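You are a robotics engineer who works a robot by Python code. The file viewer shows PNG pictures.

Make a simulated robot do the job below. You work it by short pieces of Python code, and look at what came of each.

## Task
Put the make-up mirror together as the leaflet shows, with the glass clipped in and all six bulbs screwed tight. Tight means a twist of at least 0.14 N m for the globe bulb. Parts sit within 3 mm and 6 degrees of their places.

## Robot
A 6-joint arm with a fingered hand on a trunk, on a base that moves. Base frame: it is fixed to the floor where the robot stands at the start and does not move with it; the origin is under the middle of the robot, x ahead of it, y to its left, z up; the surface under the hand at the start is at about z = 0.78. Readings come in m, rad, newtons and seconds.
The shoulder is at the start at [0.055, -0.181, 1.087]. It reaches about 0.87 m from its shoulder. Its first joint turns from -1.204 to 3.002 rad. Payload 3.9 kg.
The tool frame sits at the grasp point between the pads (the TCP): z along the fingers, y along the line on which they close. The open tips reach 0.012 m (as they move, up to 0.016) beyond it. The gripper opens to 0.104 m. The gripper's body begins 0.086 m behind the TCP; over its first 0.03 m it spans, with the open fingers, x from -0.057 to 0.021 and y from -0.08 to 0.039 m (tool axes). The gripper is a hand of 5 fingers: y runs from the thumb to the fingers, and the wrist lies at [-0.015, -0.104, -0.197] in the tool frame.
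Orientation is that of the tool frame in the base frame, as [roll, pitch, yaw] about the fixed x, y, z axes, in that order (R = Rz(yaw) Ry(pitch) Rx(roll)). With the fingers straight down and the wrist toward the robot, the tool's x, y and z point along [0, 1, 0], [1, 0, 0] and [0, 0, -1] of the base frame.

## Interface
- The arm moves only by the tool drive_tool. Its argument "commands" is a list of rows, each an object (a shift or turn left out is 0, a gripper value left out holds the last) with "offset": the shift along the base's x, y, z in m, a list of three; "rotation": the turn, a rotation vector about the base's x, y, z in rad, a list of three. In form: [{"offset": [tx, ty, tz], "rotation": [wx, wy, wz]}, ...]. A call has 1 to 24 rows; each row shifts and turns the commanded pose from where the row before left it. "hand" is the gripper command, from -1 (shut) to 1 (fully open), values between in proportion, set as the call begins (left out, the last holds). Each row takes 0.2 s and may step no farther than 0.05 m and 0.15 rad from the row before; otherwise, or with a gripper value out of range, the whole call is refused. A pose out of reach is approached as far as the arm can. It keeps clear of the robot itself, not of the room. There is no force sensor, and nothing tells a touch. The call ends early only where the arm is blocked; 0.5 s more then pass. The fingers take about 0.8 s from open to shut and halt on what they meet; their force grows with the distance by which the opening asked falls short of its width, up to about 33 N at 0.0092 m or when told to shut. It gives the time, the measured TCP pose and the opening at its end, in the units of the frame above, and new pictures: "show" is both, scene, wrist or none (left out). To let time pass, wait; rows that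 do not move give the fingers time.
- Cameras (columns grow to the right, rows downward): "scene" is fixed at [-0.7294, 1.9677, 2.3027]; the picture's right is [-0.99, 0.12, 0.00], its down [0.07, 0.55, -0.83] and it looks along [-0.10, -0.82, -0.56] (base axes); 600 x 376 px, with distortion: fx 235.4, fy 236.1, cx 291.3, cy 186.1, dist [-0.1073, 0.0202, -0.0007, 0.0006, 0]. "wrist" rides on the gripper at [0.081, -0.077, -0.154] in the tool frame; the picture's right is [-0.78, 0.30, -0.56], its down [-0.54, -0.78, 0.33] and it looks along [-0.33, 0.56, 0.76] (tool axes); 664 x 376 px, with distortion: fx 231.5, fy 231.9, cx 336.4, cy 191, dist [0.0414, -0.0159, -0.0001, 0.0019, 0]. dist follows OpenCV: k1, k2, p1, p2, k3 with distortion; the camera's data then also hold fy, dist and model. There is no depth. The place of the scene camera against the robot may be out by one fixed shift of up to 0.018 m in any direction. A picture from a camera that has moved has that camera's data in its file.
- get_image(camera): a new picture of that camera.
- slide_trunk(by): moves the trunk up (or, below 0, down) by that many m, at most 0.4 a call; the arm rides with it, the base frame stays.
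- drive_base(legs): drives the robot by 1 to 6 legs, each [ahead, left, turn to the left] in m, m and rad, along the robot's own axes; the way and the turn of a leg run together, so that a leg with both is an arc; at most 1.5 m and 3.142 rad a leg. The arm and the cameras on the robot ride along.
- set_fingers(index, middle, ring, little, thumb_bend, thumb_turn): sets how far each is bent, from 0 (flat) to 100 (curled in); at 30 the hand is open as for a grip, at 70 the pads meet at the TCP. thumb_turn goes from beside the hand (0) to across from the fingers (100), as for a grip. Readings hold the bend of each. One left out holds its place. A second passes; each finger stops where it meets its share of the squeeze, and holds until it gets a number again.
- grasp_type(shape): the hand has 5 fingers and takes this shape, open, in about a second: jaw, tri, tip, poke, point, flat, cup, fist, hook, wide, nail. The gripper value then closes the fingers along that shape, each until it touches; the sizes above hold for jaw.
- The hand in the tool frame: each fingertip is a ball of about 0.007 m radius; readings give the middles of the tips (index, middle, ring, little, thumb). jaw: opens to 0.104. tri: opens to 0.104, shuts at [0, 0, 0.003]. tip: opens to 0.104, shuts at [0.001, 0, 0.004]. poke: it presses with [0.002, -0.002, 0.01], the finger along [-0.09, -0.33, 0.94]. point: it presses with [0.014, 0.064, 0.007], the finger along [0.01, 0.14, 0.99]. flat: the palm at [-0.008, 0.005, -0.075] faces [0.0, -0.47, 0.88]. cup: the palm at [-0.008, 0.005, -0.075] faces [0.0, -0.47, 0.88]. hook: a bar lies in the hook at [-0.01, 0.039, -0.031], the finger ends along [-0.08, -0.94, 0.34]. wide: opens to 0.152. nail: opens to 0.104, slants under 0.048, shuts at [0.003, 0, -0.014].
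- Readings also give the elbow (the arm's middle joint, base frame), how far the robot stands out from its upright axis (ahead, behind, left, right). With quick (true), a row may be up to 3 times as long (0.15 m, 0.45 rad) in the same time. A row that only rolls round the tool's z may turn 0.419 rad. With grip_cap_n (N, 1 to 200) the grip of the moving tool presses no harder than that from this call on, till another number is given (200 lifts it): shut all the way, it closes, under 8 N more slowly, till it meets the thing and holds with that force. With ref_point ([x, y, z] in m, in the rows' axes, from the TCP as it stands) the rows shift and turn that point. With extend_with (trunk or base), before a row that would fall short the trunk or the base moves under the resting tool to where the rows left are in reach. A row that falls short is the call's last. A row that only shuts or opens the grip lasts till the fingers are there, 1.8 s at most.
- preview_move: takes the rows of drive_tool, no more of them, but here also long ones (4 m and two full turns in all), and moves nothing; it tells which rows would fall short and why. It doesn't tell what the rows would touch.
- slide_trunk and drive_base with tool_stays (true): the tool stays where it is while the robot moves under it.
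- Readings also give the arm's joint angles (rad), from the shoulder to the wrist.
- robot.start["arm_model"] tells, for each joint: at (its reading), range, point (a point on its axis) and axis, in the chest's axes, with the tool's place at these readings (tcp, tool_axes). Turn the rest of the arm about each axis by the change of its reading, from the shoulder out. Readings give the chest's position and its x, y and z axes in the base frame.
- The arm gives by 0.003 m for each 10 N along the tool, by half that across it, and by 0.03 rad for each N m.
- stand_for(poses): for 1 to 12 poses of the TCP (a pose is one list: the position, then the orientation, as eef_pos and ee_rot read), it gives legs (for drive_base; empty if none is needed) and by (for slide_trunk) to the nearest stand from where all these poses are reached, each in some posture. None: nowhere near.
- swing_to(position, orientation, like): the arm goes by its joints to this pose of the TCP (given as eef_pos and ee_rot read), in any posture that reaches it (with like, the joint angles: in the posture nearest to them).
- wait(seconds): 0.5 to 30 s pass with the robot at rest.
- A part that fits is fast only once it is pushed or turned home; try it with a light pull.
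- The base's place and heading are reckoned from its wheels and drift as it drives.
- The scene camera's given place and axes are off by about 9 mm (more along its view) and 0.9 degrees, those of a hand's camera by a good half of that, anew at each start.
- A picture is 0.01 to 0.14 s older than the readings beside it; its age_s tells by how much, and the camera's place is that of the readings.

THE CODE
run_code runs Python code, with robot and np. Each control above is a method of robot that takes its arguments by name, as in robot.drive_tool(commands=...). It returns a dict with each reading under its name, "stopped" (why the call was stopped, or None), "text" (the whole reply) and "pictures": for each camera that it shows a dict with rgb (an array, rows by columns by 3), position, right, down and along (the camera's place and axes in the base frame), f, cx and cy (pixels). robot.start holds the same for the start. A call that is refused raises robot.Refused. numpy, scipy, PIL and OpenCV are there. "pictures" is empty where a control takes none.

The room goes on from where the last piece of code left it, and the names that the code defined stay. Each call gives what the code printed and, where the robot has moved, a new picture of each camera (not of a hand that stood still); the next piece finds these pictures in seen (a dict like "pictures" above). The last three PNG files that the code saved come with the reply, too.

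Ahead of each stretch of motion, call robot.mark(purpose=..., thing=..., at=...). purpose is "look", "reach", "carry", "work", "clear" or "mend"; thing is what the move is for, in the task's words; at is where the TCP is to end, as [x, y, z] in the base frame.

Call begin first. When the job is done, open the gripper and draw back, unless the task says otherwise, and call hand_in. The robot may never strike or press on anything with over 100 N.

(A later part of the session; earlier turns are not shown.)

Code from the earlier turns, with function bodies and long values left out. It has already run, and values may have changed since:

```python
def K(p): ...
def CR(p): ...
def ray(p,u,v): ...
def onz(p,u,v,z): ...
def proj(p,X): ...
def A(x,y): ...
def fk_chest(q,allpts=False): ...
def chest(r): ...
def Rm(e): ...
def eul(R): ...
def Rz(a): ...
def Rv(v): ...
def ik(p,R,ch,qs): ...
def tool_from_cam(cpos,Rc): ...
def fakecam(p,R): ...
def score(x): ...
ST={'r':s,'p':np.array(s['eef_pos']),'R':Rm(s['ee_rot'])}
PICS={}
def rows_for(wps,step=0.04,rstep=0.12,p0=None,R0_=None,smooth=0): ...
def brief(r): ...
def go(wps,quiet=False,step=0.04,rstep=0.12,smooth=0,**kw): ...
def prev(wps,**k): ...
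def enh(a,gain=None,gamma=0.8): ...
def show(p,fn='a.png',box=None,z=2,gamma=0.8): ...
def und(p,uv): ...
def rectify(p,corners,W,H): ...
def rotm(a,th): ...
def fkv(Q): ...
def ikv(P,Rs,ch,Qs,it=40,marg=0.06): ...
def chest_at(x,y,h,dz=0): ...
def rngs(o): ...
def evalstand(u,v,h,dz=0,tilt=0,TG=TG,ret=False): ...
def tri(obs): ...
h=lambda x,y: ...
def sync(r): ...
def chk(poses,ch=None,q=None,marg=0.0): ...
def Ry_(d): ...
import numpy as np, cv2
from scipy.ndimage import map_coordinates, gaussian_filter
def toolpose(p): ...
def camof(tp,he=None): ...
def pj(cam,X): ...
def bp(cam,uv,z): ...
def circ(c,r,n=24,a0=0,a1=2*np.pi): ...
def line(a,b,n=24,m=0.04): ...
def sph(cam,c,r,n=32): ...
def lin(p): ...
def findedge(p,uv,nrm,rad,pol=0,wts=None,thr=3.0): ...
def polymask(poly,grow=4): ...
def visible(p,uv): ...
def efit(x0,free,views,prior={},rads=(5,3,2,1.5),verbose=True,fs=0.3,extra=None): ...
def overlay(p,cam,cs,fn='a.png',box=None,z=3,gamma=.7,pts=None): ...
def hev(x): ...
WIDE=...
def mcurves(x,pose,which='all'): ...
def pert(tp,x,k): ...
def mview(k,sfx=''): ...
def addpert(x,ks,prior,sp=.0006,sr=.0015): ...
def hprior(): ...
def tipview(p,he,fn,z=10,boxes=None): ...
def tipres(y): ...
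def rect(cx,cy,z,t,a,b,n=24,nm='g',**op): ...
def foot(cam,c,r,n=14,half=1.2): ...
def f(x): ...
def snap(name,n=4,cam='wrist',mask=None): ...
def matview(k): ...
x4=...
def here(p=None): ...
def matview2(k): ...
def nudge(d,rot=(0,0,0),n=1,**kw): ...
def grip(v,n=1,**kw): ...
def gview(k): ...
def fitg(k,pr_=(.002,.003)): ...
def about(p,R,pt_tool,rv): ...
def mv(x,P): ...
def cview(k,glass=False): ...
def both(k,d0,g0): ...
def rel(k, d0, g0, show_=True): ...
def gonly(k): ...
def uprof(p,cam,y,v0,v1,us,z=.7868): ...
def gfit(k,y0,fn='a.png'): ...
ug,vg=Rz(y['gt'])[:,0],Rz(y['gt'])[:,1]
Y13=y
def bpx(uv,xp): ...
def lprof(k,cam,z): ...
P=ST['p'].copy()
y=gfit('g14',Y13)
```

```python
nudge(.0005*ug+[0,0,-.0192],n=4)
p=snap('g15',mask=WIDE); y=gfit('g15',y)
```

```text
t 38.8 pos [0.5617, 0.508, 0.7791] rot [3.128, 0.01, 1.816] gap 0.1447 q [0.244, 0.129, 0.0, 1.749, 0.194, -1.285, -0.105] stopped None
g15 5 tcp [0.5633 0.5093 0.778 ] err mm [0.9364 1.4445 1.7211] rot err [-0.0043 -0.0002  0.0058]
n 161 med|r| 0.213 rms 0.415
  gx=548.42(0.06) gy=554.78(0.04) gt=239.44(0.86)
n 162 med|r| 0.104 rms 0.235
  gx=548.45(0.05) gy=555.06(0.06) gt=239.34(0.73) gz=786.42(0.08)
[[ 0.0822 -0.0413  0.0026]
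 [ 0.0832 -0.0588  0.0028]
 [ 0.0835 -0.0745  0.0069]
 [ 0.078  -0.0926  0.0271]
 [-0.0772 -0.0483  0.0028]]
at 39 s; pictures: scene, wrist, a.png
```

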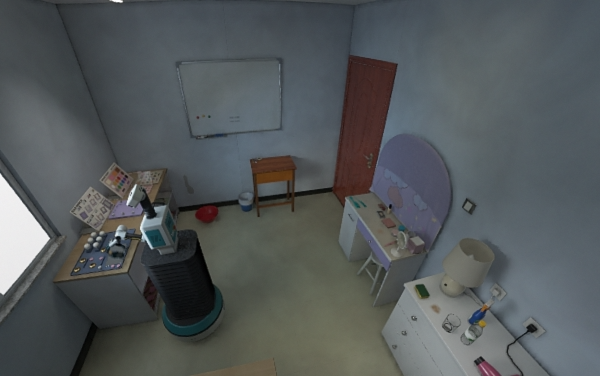

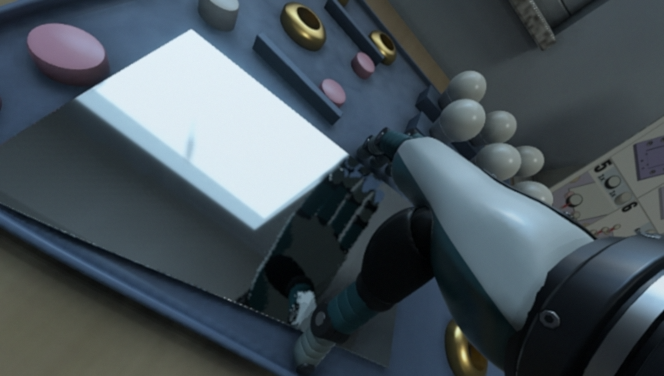

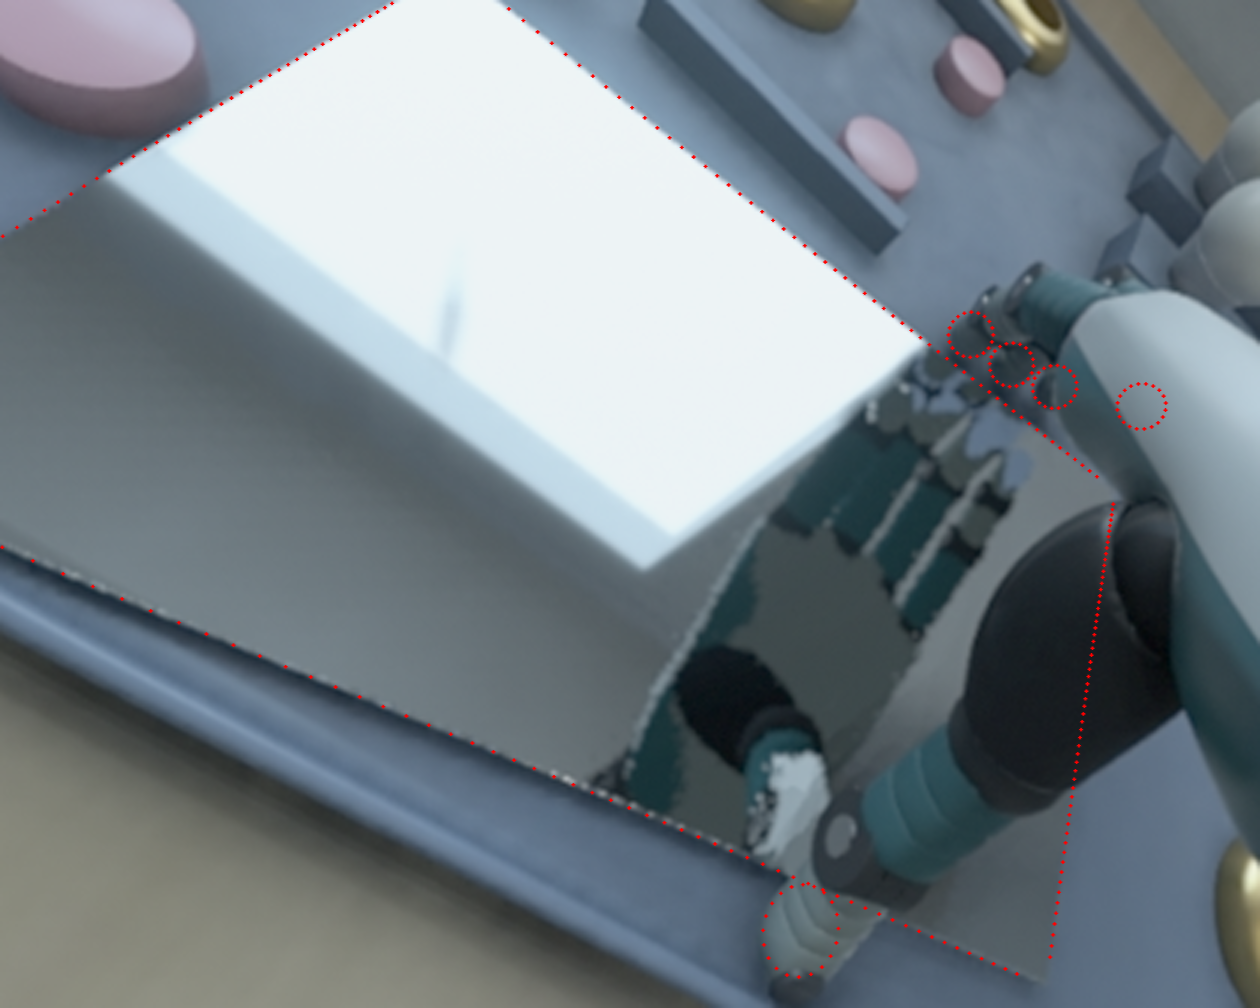

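```python
r=grip(0.68,n=5)
p=snap('g16',mask=WIDE); y=gfit('g16',y)
```

```text
t 40.3 pos [0.5612, 0.5095, 0.783] rot [3.127, 0.009, 1.82] gap 0.1353 q [0.25, 0.131, 0.0, 1.754, 0.195, -1.293, -0.106] stopped None
  tips [[0.006, 0.0719, -0.0063], [-0.0114, 0.077, -0.0069], [-0.0272, 0.0717, -0.0075], [-0.0427, 0.0648, -0.0249], [0.0002, -0.0765, -0.0068]] [22.0, 20.0, 22.0, 19.0, 0.0, 100.0]
g16 5 tcp [0.5621 0.5086 0.7819] err mm [-0.33    0.7973  5.648 ] rot err [-0.0051 -0.001   0.0077]
n 161 med|r| 0.27 rms 0.496
  gx=547.94(0.07) gy=555.15(0.04) gt=241.12(0.92)
n 161 med|r| 0.123 rms 0.283
  gx=547.94(0.06) gy=554.73(0.06) gt=240.86(0.76) gz=787.14(0.09)
[[ 0.0745 -0.0417  0.0021]
 [ 0.0797 -0.059   0.0028]
 [ 0.0745 -0.0749  0.0034]
 [ 0.0674 -0.0903  0.0208]
 [-0.0739 -0.0483  0.0006]]
at 40 s; pictures: scene, wrist, a.png
```

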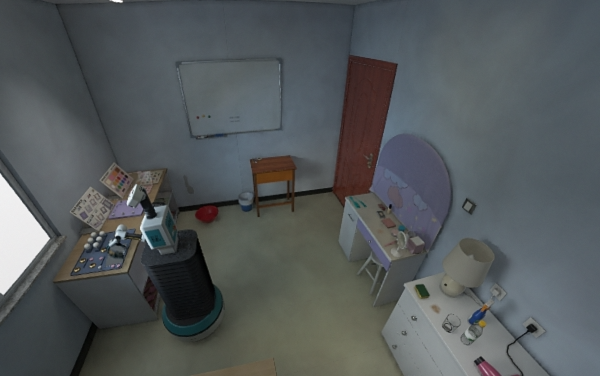

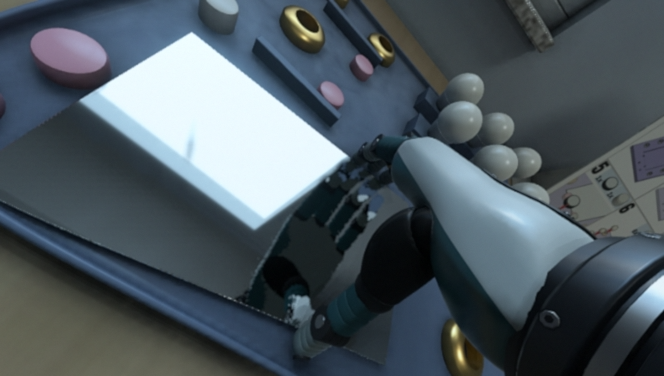

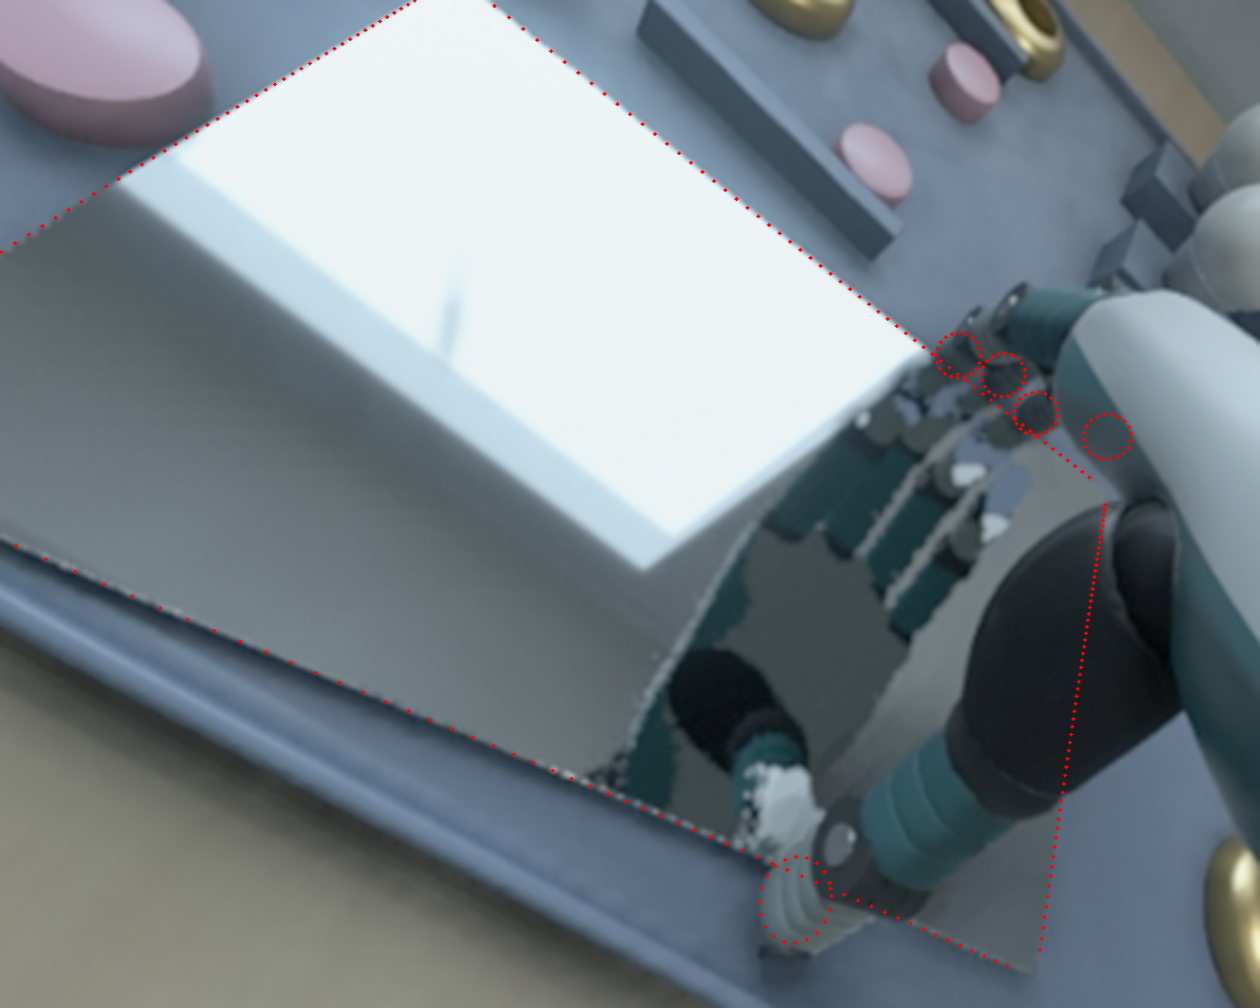

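```python
Y16=y
r=nudge([0,0,.0105],n=4); print(r['fingertips'],r['bend'])
p=snap('g17',mask=WIDE)
def gcurves(x):
    R=Rz(x['gt'])@Rv([x['ga'],x['gb'],0]); g=rect(0,0,0,0,.07,.1148,60); o=np.array([x['gx'],x['gy'],x['gz']])
    g=[(a,X@R.T+o,T@R.T,op) for a,X,T,op in g]; return g,o,R
def gfit6(k,y0,fn='a.png',near=-1,box=(0,0,460,376)):
    def f(x):
        g=gcurves(x)[0]; return camof(pert(toolpose(PICS[k]),x,k),hev(x)),[g[0],g[1][:3]+(dict(w=.7,pol=near),),g[2],g[3]]
    y=dict(y0); y.setdefault('ga',0.); y.setdefault('gb',0.)
    y=efit(y,['gx','gy','gt','gz','ga','gb'],[(PICS[k],f)],rads=(6,4,3,2),prior={'ga':(y['ga'],.05),'gb':(y['gb'],.05)})
    _,o,R=gcurves(y); tp=toolpose(PICS[k]); tips=tp[0]+np.array(PICS[k]['r']['fingertips'])@tp[1].T; print((tips-o)@R)
    cam,cs=f(y); overlay(PICS[k],cam,cs+[('t',)+sph(cam,a,.007,20) for a in tips],fn,box=box,z=3,gamma=.6); return y
y=gfit6('g17',dict(Y16,gz=.789))
```

```text
t 41.6 pos [0.5633, 0.5075, 0.7882] rot [3.128, 0.008, 1.817] gap 0.1313 q [0.255, 0.133, 0.0, 1.77, 0.197, -1.314, -0.099] stopped None
[[0.0062, 0.0691, -0.0032], [-0.0114, 0.0722, -0.0049], [-0.0271, 0.0707, -0.0076], [-0.0428, 0.0629, -0.024], [-0.0003, -0.0745, -0.0068]] [25.0, 23.0, 22.0, 23.0, 0.0, 100.0]
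g17 5 tcp [0.5629 0.5101 0.7875] err mm [0.4498 2.2916 0.7236] rot err [-0.0032  0.0012  0.0046]
n 161 med|r| 0.107 rms 0.314
  gx=547.49(0.08) gy=555.80(0.18) gt=239.93(1.10) gz=786.56(0.10) ga=-0.84(2.65) gb=0.47(1.92)
[[ 0.0731 -0.0415  0.005 ]
 [ 0.0763 -0.0591  0.0067]
 [ 0.0748 -0.0748  0.0095]
 [ 0.0668 -0.0905  0.0258]
 [-0.0705 -0.0486  0.0068]]
at 42 s; pictures: scene, wrist, a.png
```

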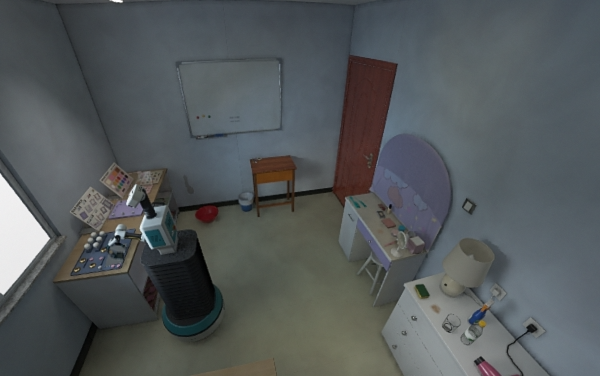

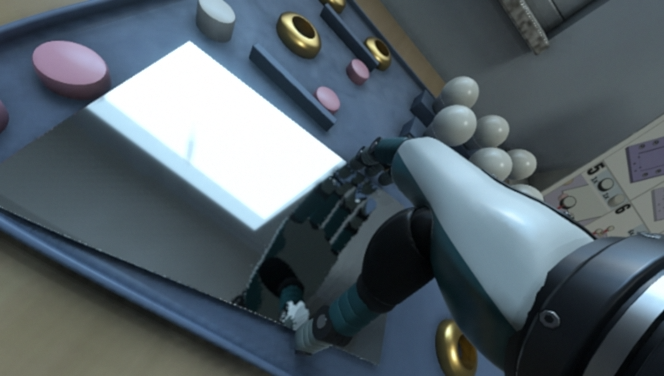

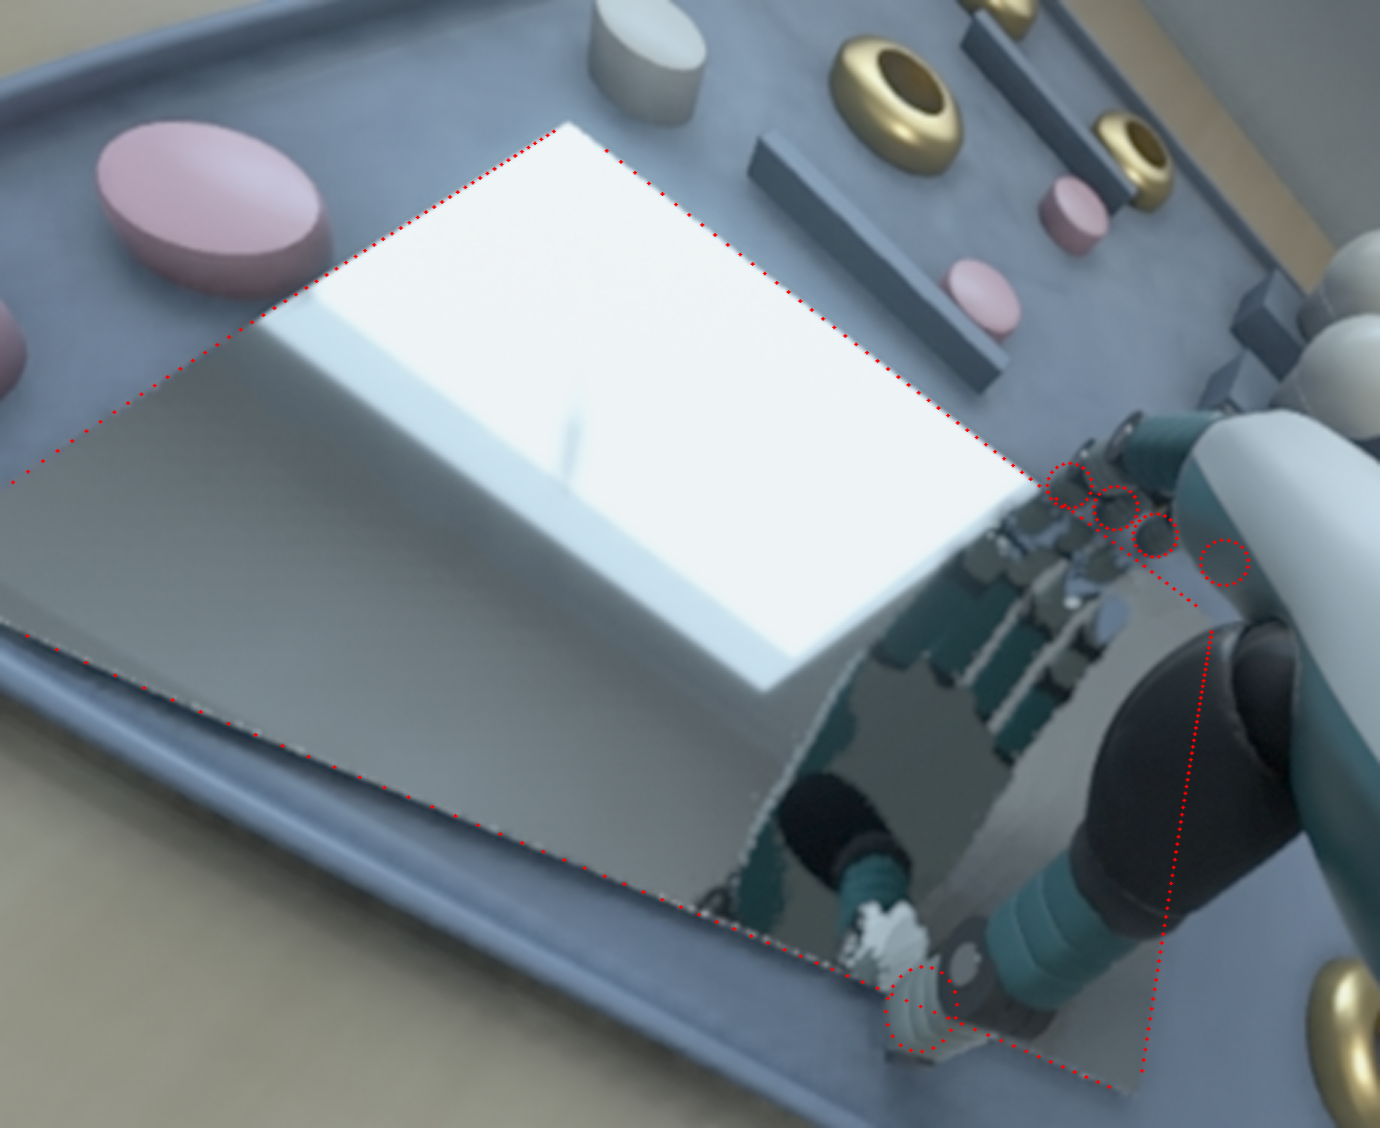

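```python
r=nudge(-.002*ug+[0,0,.001],hand=0.875)
r=nudge([0,0,-.009],n=3); print(r['fingertips'])
p=snap('g18',mask=WIDE); y=gfit('g18',Y16)
```

```text
t 42.3 pos [0.559, 0.5065, 0.7877] rot [3.134, 0.005, 1.816] gap 0.1413 q [0.246, 0.138, 0.0, 1.778, 0.202, -1.319, -0.098] stopped None
t 43.2 pos [0.5601, 0.5068, 0.7806] rot [3.131, 0.007, 1.816] gap 0.1423 q [0.241, 0.134, 0.0, 1.761, 0.201, -1.295, -0.103] stopped None
[[0.0062, 0.0783, -0.0103], [-0.0117, 0.0788, -0.0092], [-0.0275, 0.0796, -0.0118], [-0.0448, 0.0746, -0.034], [0.0, -0.0794, -0.0102]]
g18 5 tcp [0.5605 0.5089 0.7793] err mm [0.0321 1.5251 0.4886] rot err [-0.0031  0.0026  0.0071]
n 161 med|r| 0.271 rms 0.677
  gx=547.97(0.06) gy=555.34(0.04) gt=242.23(0.85)
n 161 med|r| 0.101 rms 0.345
  gx=547.97(0.06) gy=555.95(0.06) gt=242.47(0.74) gz=786.13(0.08)
[[ 0.079  -0.0422  0.0043]
 [ 0.0796 -0.0601  0.0032]
 [ 0.0804 -0.0759  0.0059]
 [ 0.0753 -0.0931  0.0281]
 [-0.0786 -0.0489  0.0025]]
at 43 s; pictures: scene, wrist, a.png
```

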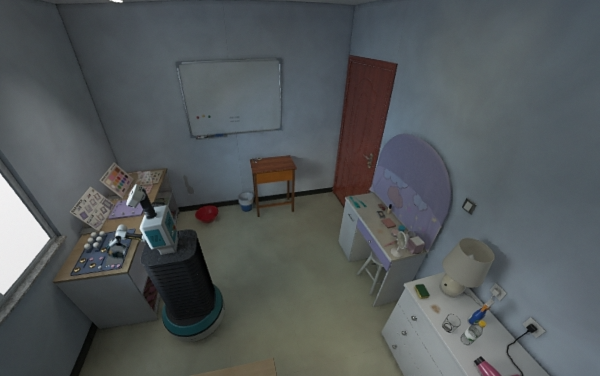

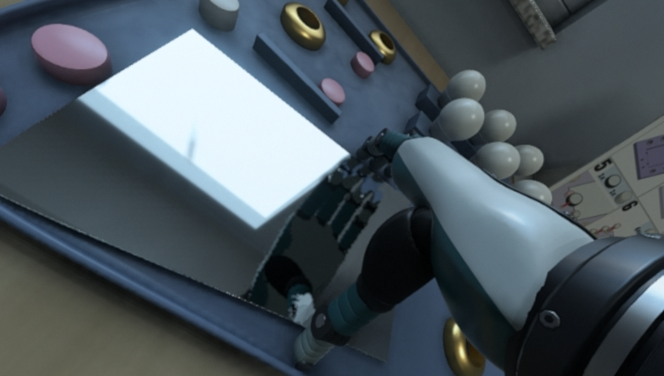

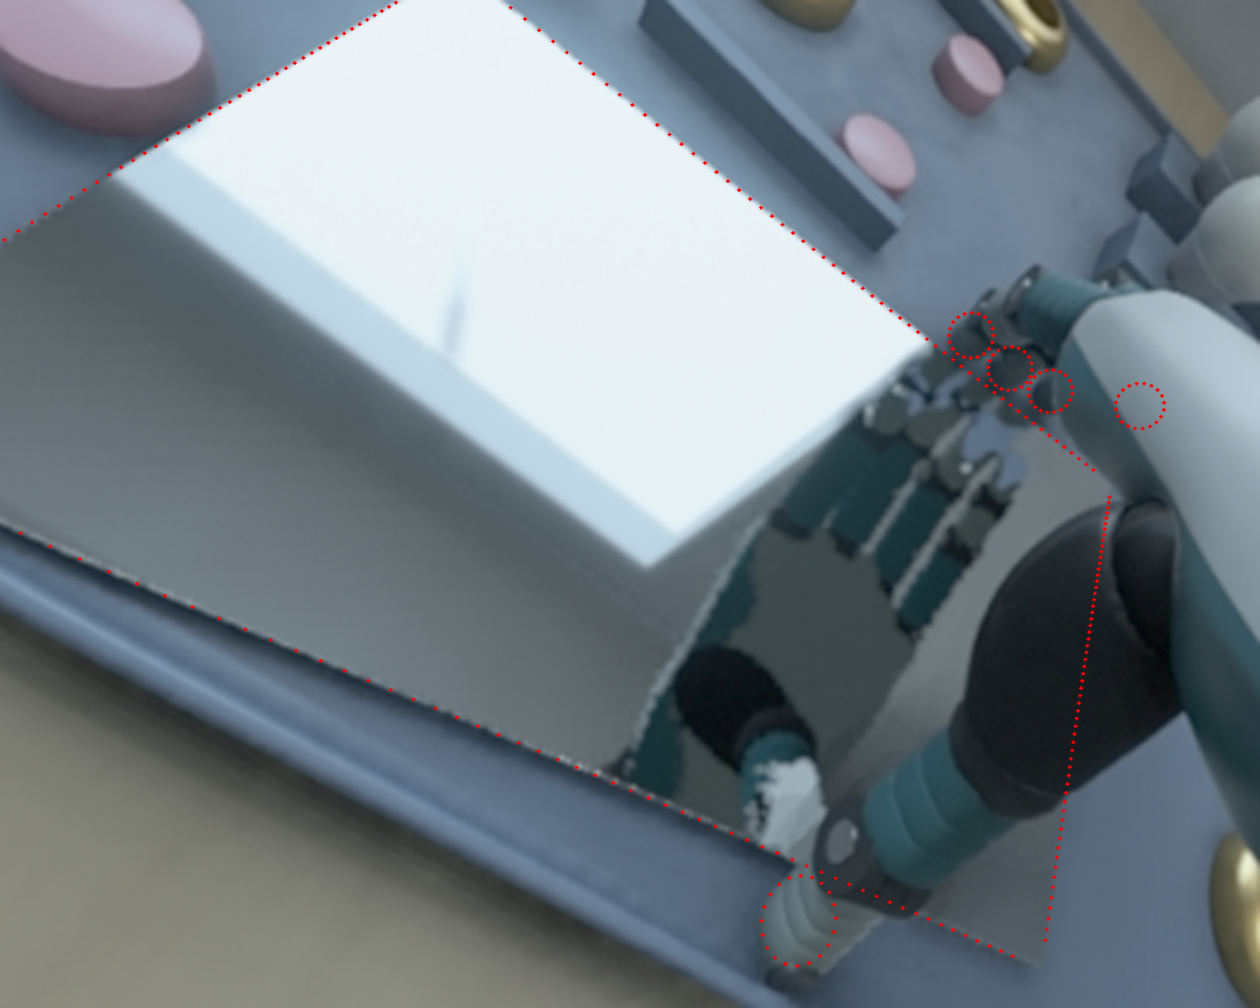

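```python
r=grip(0.35,n=4,grip_cap_n=12)
p=snap('g19',mask=WIDE); y=gfit6('g19',Y16,fn=None)
r=nudge([0,0,-.003],n=1); print(r['fingertips'])
p=snap('g20',mask=WIDE); y=gfit6('g20',Y16)
```

```text
t 44.5 pos [0.56, 0.5058, 0.7878] rot [3.11, 0.009, 1.82] gap 0.1277 q [0.236, 0.14, 0.0, 1.775, 0.206, -1.283, -0.101] stopped None
  tips [[0.0056, 0.072, -0.0044], [-0.0104, 0.0745, -0.0042], [-0.0281, 0.0695, -0.0058], [-0.0428, 0.0572, -0.0189], [0.0011, -0.0739, -0.0069]] [22.0, 22.0, 24.0, 29.0, 0.0, 100.0]
g19 5 tcp [0.5602 0.508  0.7848] err mm [-0.2284  0.6254  5.9741] rot err [-0.0009 -0.0161  0.0087]
n 160 med|r| 0.092 rms 0.36
  gx=548.31(0.08) gy=555.56(0.21) gt=241.63(1.12) gz=786.65(0.10) ga=-0.86(2.92) gb=-0.38(1.92)
[[ 0.072  -0.043   0.0045]
 [ 0.0746 -0.059   0.0045]
 [ 0.0697 -0.0767  0.006 ]
 [ 0.0571 -0.0914  0.0188]
 [-0.0739 -0.0484  0.0028]]
t 45.0 pos [0.5604, 0.5061, 0.7873] rot [3.106, 0.008, 1.819] gap 0.1284 q [0.232, 0.14, 0.0, 1.775, 0.204, -1.274, -0.099] stopped None
[[0.0056, 0.072, -0.0044], [-0.0104, 0.0745, -0.0042], [-0.0281, 0.0695, -0.0058], [-0.042, 0.0581, -0.0194], [0.0011, -0.0739, -0.0069]]
g20 5 tcp [0.5606 0.5081 0.7844] err mm [0.1526 0.7287 8.6158] rot err [ 0.0005 -0.0234  0.0064]
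n 159 med|r| 0.096 rms 0.347
  gx=548.25(0.08) gy=555.42(0.21) gt=240.83(1.08) gz=786.68(0.10) ga=-1.16(2.95) gb=-2.73(1.83)
[[ 0.0725 -0.0429  0.0045]
 [ 0.0751 -0.0589  0.0045]
 [ 0.0701 -0.0766  0.006 ]
 [ 0.0583 -0.0906  0.0192]
 [-0.0734 -0.0481  0.002 ]]
at 45 s; pictures: scene, wrist, a.png
```

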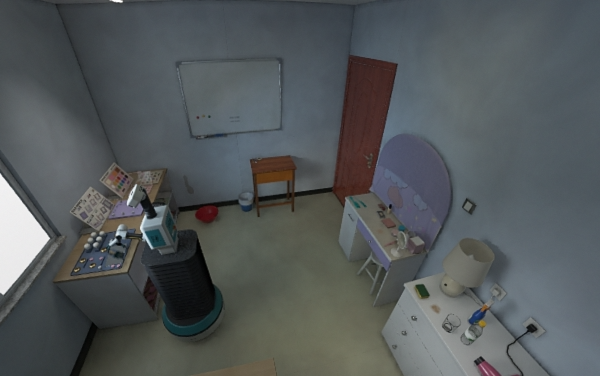

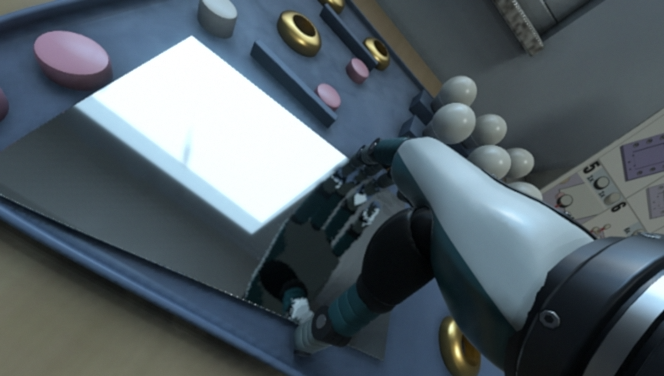

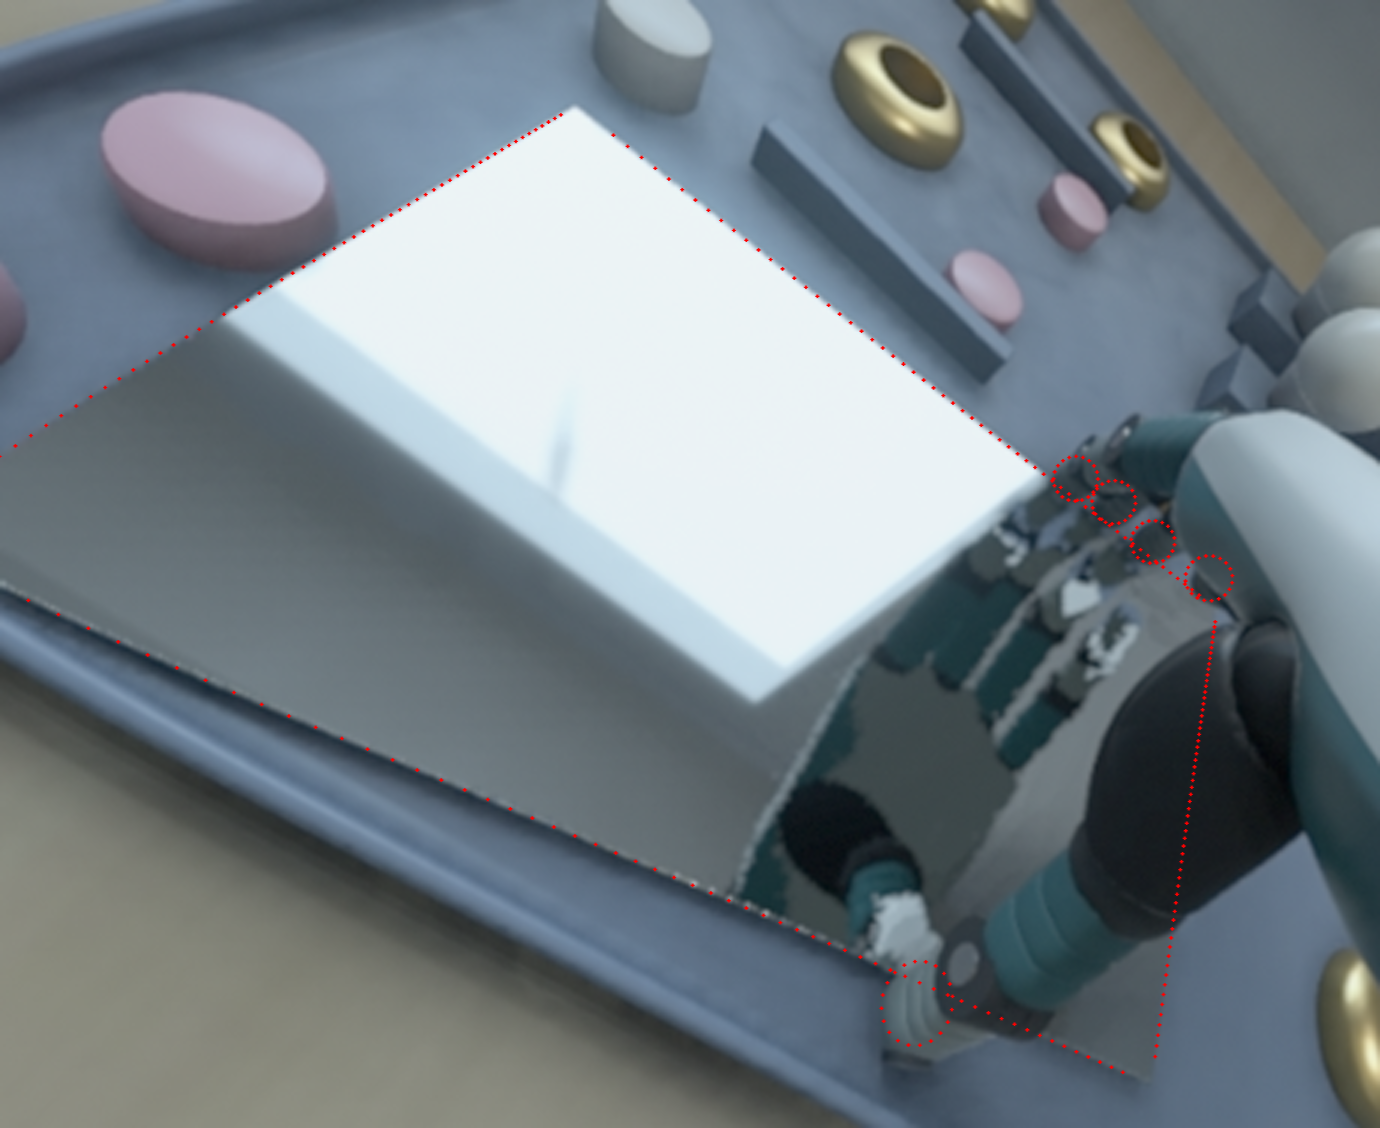

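```python
r=nudge([0,0,.007],hand=0.875,n=2)
r=nudge([0,0,0.001],rot=0.07*ug+0.014*vg,n=1)
r=nudge(.001*ug+[0,0,-.0105],n=3); print(r['fingertips'])
p=snap('g21',mask=WIDE); y=gfit('g21',Y16)
```

```text
t 45.9 pos [0.5603, 0.5073, 0.7812] rot [3.129, 0.008, 1.819] gap 0.147 q [0.241, 0.136, 0.0, 1.765, 0.201, -1.297, -0.101] stopped None
t 46.6 pos [0.5593, 0.5043, 0.7839] rot [-3.135, -0.063, 1.818] gap 0.1431 q [0.253, 0.182, 0.0, 1.763, 0.298, -1.326, -0.065] stopped None
t 47.5 pos [0.5604, 0.507, 0.7786] rot [3.125, -0.058, 1.817] gap 0.1434 q [0.243, 0.176, 0.0, 1.751, 0.293, -1.285, -0.073] stopped None
[[0.0062, 0.077, -0.0101], [-0.0118, 0.0795, -0.0113], [-0.0263, 0.0785, -0.0125], [-0.044, 0.073, -0.0311], [0.0, -0.0803, -0.0106]]
g21 5 tcp [0.5596 0.508  0.7796] err mm [-1.8019  0.3852  6.2727] rot err [-0.0052 -0.0176  0.0063]
n 163 med|r| 0.218 rms 0.36
  gx=547.30(0.07) gy=555.43(0.05) gt=241.91(0.88)
n 162 med|r| 0.109 rms 0.261
  gx=547.26(0.05) gy=555.16(0.07) gt=241.58(0.74) gz=787.55(0.08)
[[ 0.0775 -0.0429  0.0037]
 [ 0.0801 -0.061   0.0038]
 [ 0.0791 -0.0755  0.0041]
 [ 0.0734 -0.0943  0.0215]
 [-0.0797 -0.0497  0.0013]]
at 48 s; pictures: scene, wrist, a.png
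```

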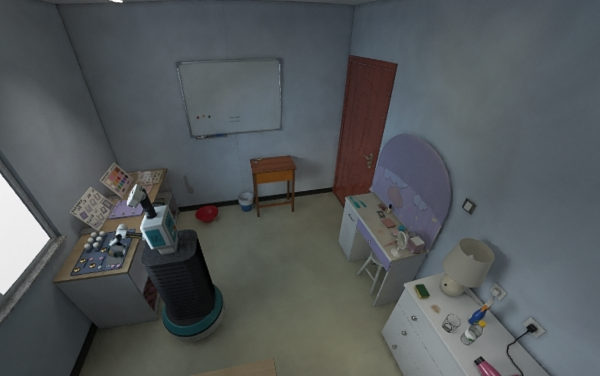

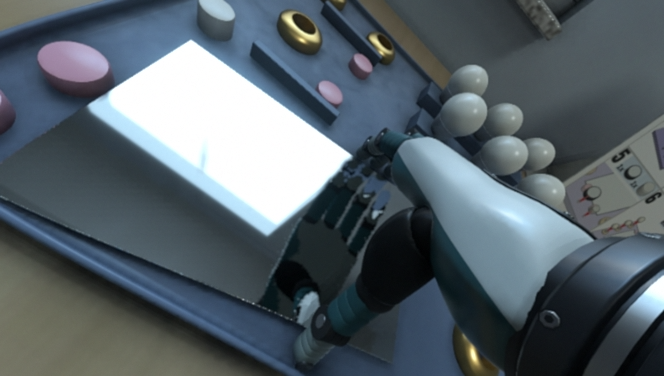

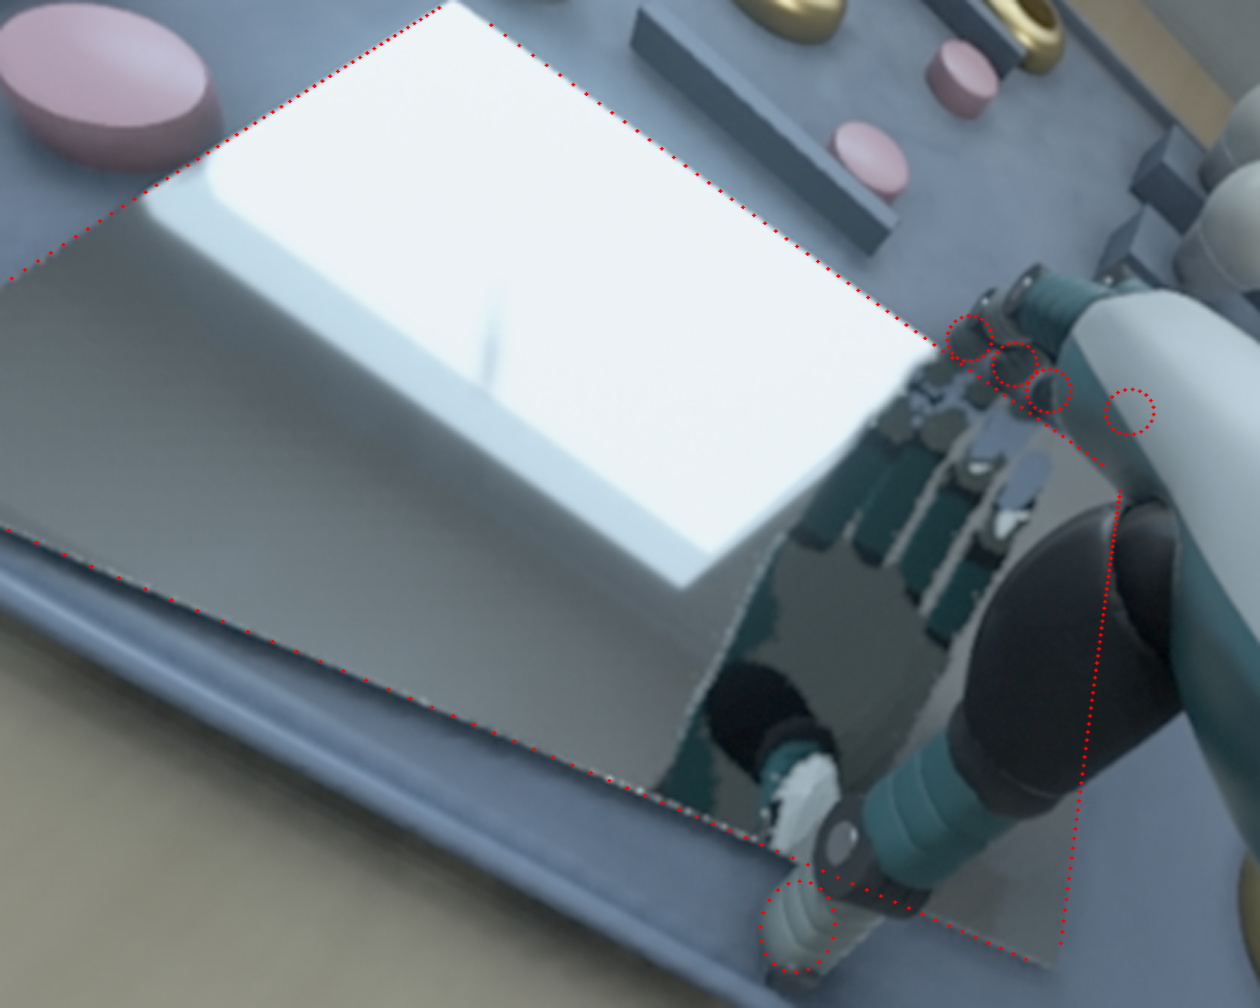

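```python
r=grip(0.35,n=4,grip_cap_n=10)
p=snap('g22',mask=WIDE); y=gfit6('g22',Y16,fn=None)
r=nudge([0,0,.007],n=5); print(r['fingertips'])
p=snap('g23',mask=WIDE); y=gfit6('g23',Y16,fn=None)
r=nudge([0,0,.005],n=3); print(r['fingertips'])
p=snap('g24',mask=WIDE); y=gfit6('g24',Y16)
```

```text
t 48.8 pos [0.5604, 0.5055, 0.7847] rot [3.118, -0.055, 1.822] gap 0.1304 q [0.244, 0.182, 0.0, 1.759, 0.298, -1.288, -0.073] stopped None
  tips [[0.0057, 0.0725, -0.0064], [-0.0104, 0.0763, -0.0048], [-0.0282, 0.0731, -0.009], [-0.0441, 0.0615, -0.0222], [0.001, -0.0739, -0.0072]] [22.0, 20.0, 21.0, 23.0, 0.0, 100.0]
g22 5 tcp [0.5616 0.5073 0.784 ] err mm [ 0.1992 -0.3277 10.6517] rot err [-0.0066 -0.0261  0.0095]
n 165 med|r| 0.104 rms 0.272
  gx=549.08(0.08) gy=555.40(0.20) gt=239.94(1.01) gz=787.00(0.09) ga=-2.36(2.68) gb=-2.22(1.63)
[[ 0.073  -0.0438  0.0051]
 [ 0.077  -0.0598  0.0026]
 [ 0.0739 -0.0778  0.0057]
 [ 0.0622 -0.0946  0.0177]
 [-0.0733 -0.0497  0.0025]]
t 50.1 pos [0.5614, 0.5066, 0.7864] rot [3.122, -0.058, 1.821] gap 0.1297 q [0.246, 0.178, 0.0, 1.765, 0.293, -1.299, -0.068] stopped None
[[0.0058, 0.0719, -0.0062], [-0.0112, 0.0757, -0.0047], [-0.0284, 0.0727, -0.0084], [-0.0426, 0.0622, -0.0229], [0.0008, -0.0739, -0.0056]]
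g23 5 tcp [0.5619 0.5096 0.7855] err mm [0.4367 1.9972 5.192 ] rot err [-0.0048 -0.018   0.0058]
n 168 med|r| 0.083 rms 0.39
  gx=549.77(0.07) gy=557.15(0.19) gt=239.89(0.92) gz=787.45(0.09) ga=-1.65(2.70) gb=0.29(1.60)
[[ 0.0722 -0.0433  0.0057]
 [ 0.0761 -0.0602  0.0032]
 [ 0.0732 -0.0776  0.0058]
 [ 0.0625 -0.0927  0.0192]
 [-0.0735 -0.0489  0.0024]]
t 51.2 pos [0.5633, 0.5075, 0.7888] rot [3.136, -0.06, 1.818] gap 0.1253 q [0.262, 0.178, 0.0, 1.765, 0.295, -1.326, -0.065] stopped None
[[0.0058, 0.0679, -0.003], [-0.0108, 0.0719, -0.0032], [-0.0276, 0.0706, -0.0072], [-0.0428, 0.0599, -0.0215], [0.0008, -0.07, -0.0045]]
g24 5 tcp [0.5629 0.51   0.7889] err mm [1.5105 2.4255 3.5724] rot err [-0.0034 -0.0046  0.0059]
n 165 med|r| 0.09 rms 0.348
  gx=549.04(0.08) gy=556.91(0.19) gt=239.87(1.02) gz=787.08(0.10) ga=-0.64(2.77) gb=-0.87(1.79)
[[ 0.0702 -0.0429  0.0053]
 [ 0.0743 -0.0595  0.0044]
 [ 0.0731 -0.0765  0.0073]
 [ 0.0624 -0.0927  0.0205]
 [-0.0676 -0.0487  0.0061]]
at 51 s; pictures: scene, wrist, a.png
```

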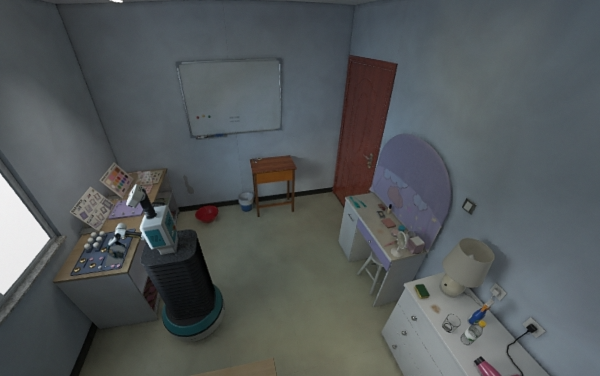

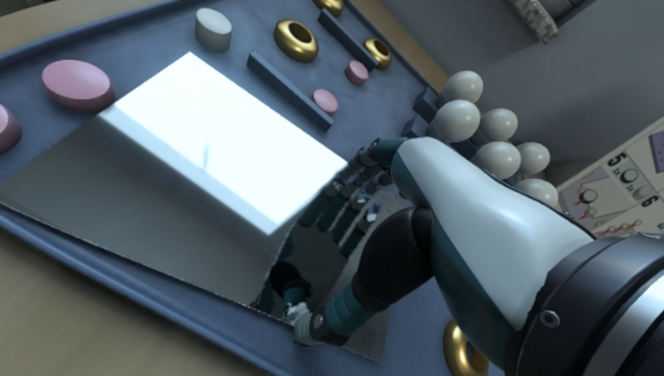

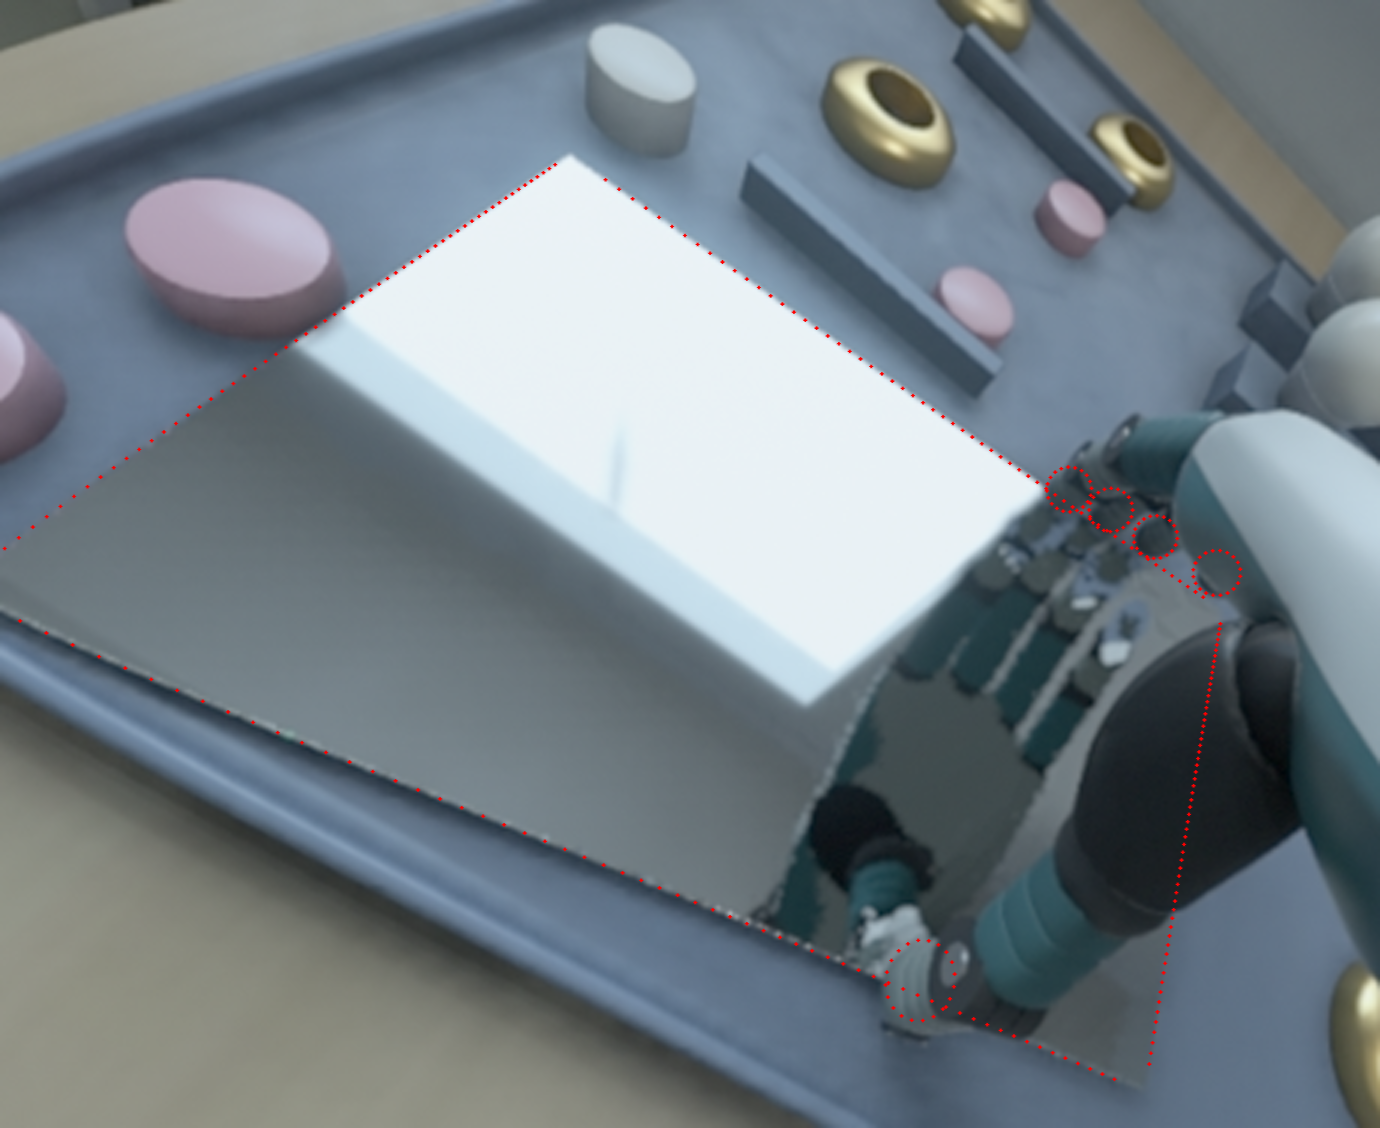

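```python
r=nudge([0,0,.002],hand=0.95,grip_cap_n=200)
here()
robot.mark(purpose='mend',thing='glass',at=[0.58,0.46,0.84])
r=go([(ST['p']+[0,0,.02],ST['R'],.01),([0.58,0.46,0.84],Ry_(-20))])
r=robot.grasp_type(shape='nail'); ST['r']=r; print(r['text'])
r=grip(-0.25)
p=snap('n1'); show(p); show(p,'b.png',box=(270,110,470,310),z=6,gamma=.5)
```

```text
t 51.9 pos [0.5617, 0.5076, 0.7874] rot [-3.135, -0.063, 1.817] gap 0.1451 q [0.262, 0.178, 0.0, 1.761, 0.295, -1.332, -0.065] stopped None
t 53.8 pos [0.58, 0.458, 0.8403] rot [3.137, 0.009, 1.222] gap 0.1492 q [0.361, 0.099, 0.0, 1.744, -0.19, -1.464, 0.424] stopped None
  err mm [ 0.  -2.   0.3] rad [-0.01   -0.0012  0.0003]
time: 54.7
eef_pos: [0.58, 0.4583, 0.8405]
ee_rot: [3.138, 0.006, 1.22]
finger_gap: 0.0957
shape: nail
bend: [31.0, 90.0, 93.0, 92.0, 34.0, 97.0]
fingertips: [[-0.0007, 0.0557, 0.0035], [-0.0097, -0.003, -0.0424], [-0.0249, -0.0073, -0.0525], [-0.0359, -0.0083, -0.056], [-0.0006, -0.0599, 0.0012]]
joint angles: [0.363, 0.098, 0.0, 1.742, -0.19, -1.466, 0.424]
elbow: [0.1953, 0.5089, 0.9104]
trunk travel left (down, up): [-0.319, 0.138]
robot x, y, heading: [0.0219, 0.7048, 0.121]
stands out: [0.591, 0.291, 0.284, 0.374]
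chest position: [0.004, 0.6979, 1.2159]
chest axes: [[0.9918, 0.1169, -0.0525], [-0.117, 0.9931, 0.0023], [0.0524, 0.0039, 0.9986]]
t 56.4 pos [0.5801, 0.4583, 0.8404] rot [3.137, 0.005, 1.222] gap 0.0399 q [0.363, 0.099, 0.0, 1.742, -0.19, -1.466, 0.424] stopped None
  tips [[0.0007, 0.0267, -0.0132], [-0.0094, -0.0032, -0.0481], [-0.0246, -0.0073, -0.0549], [-0.0371, -0.0085, -0.062], [0.0005, -0.0269, -0.0155]] [65.0, 93.0, 95.0, 96.0, 44.0, 100.0]
n1 5 tcp [0.5809 0.4595 0.8395] err mm [ 0.8548 -0.5072 -0.4615] rot err [-0.006  -0.0016 -0.0028]
at 56 s; pictures: scene, wrist, a.png, b.png
```

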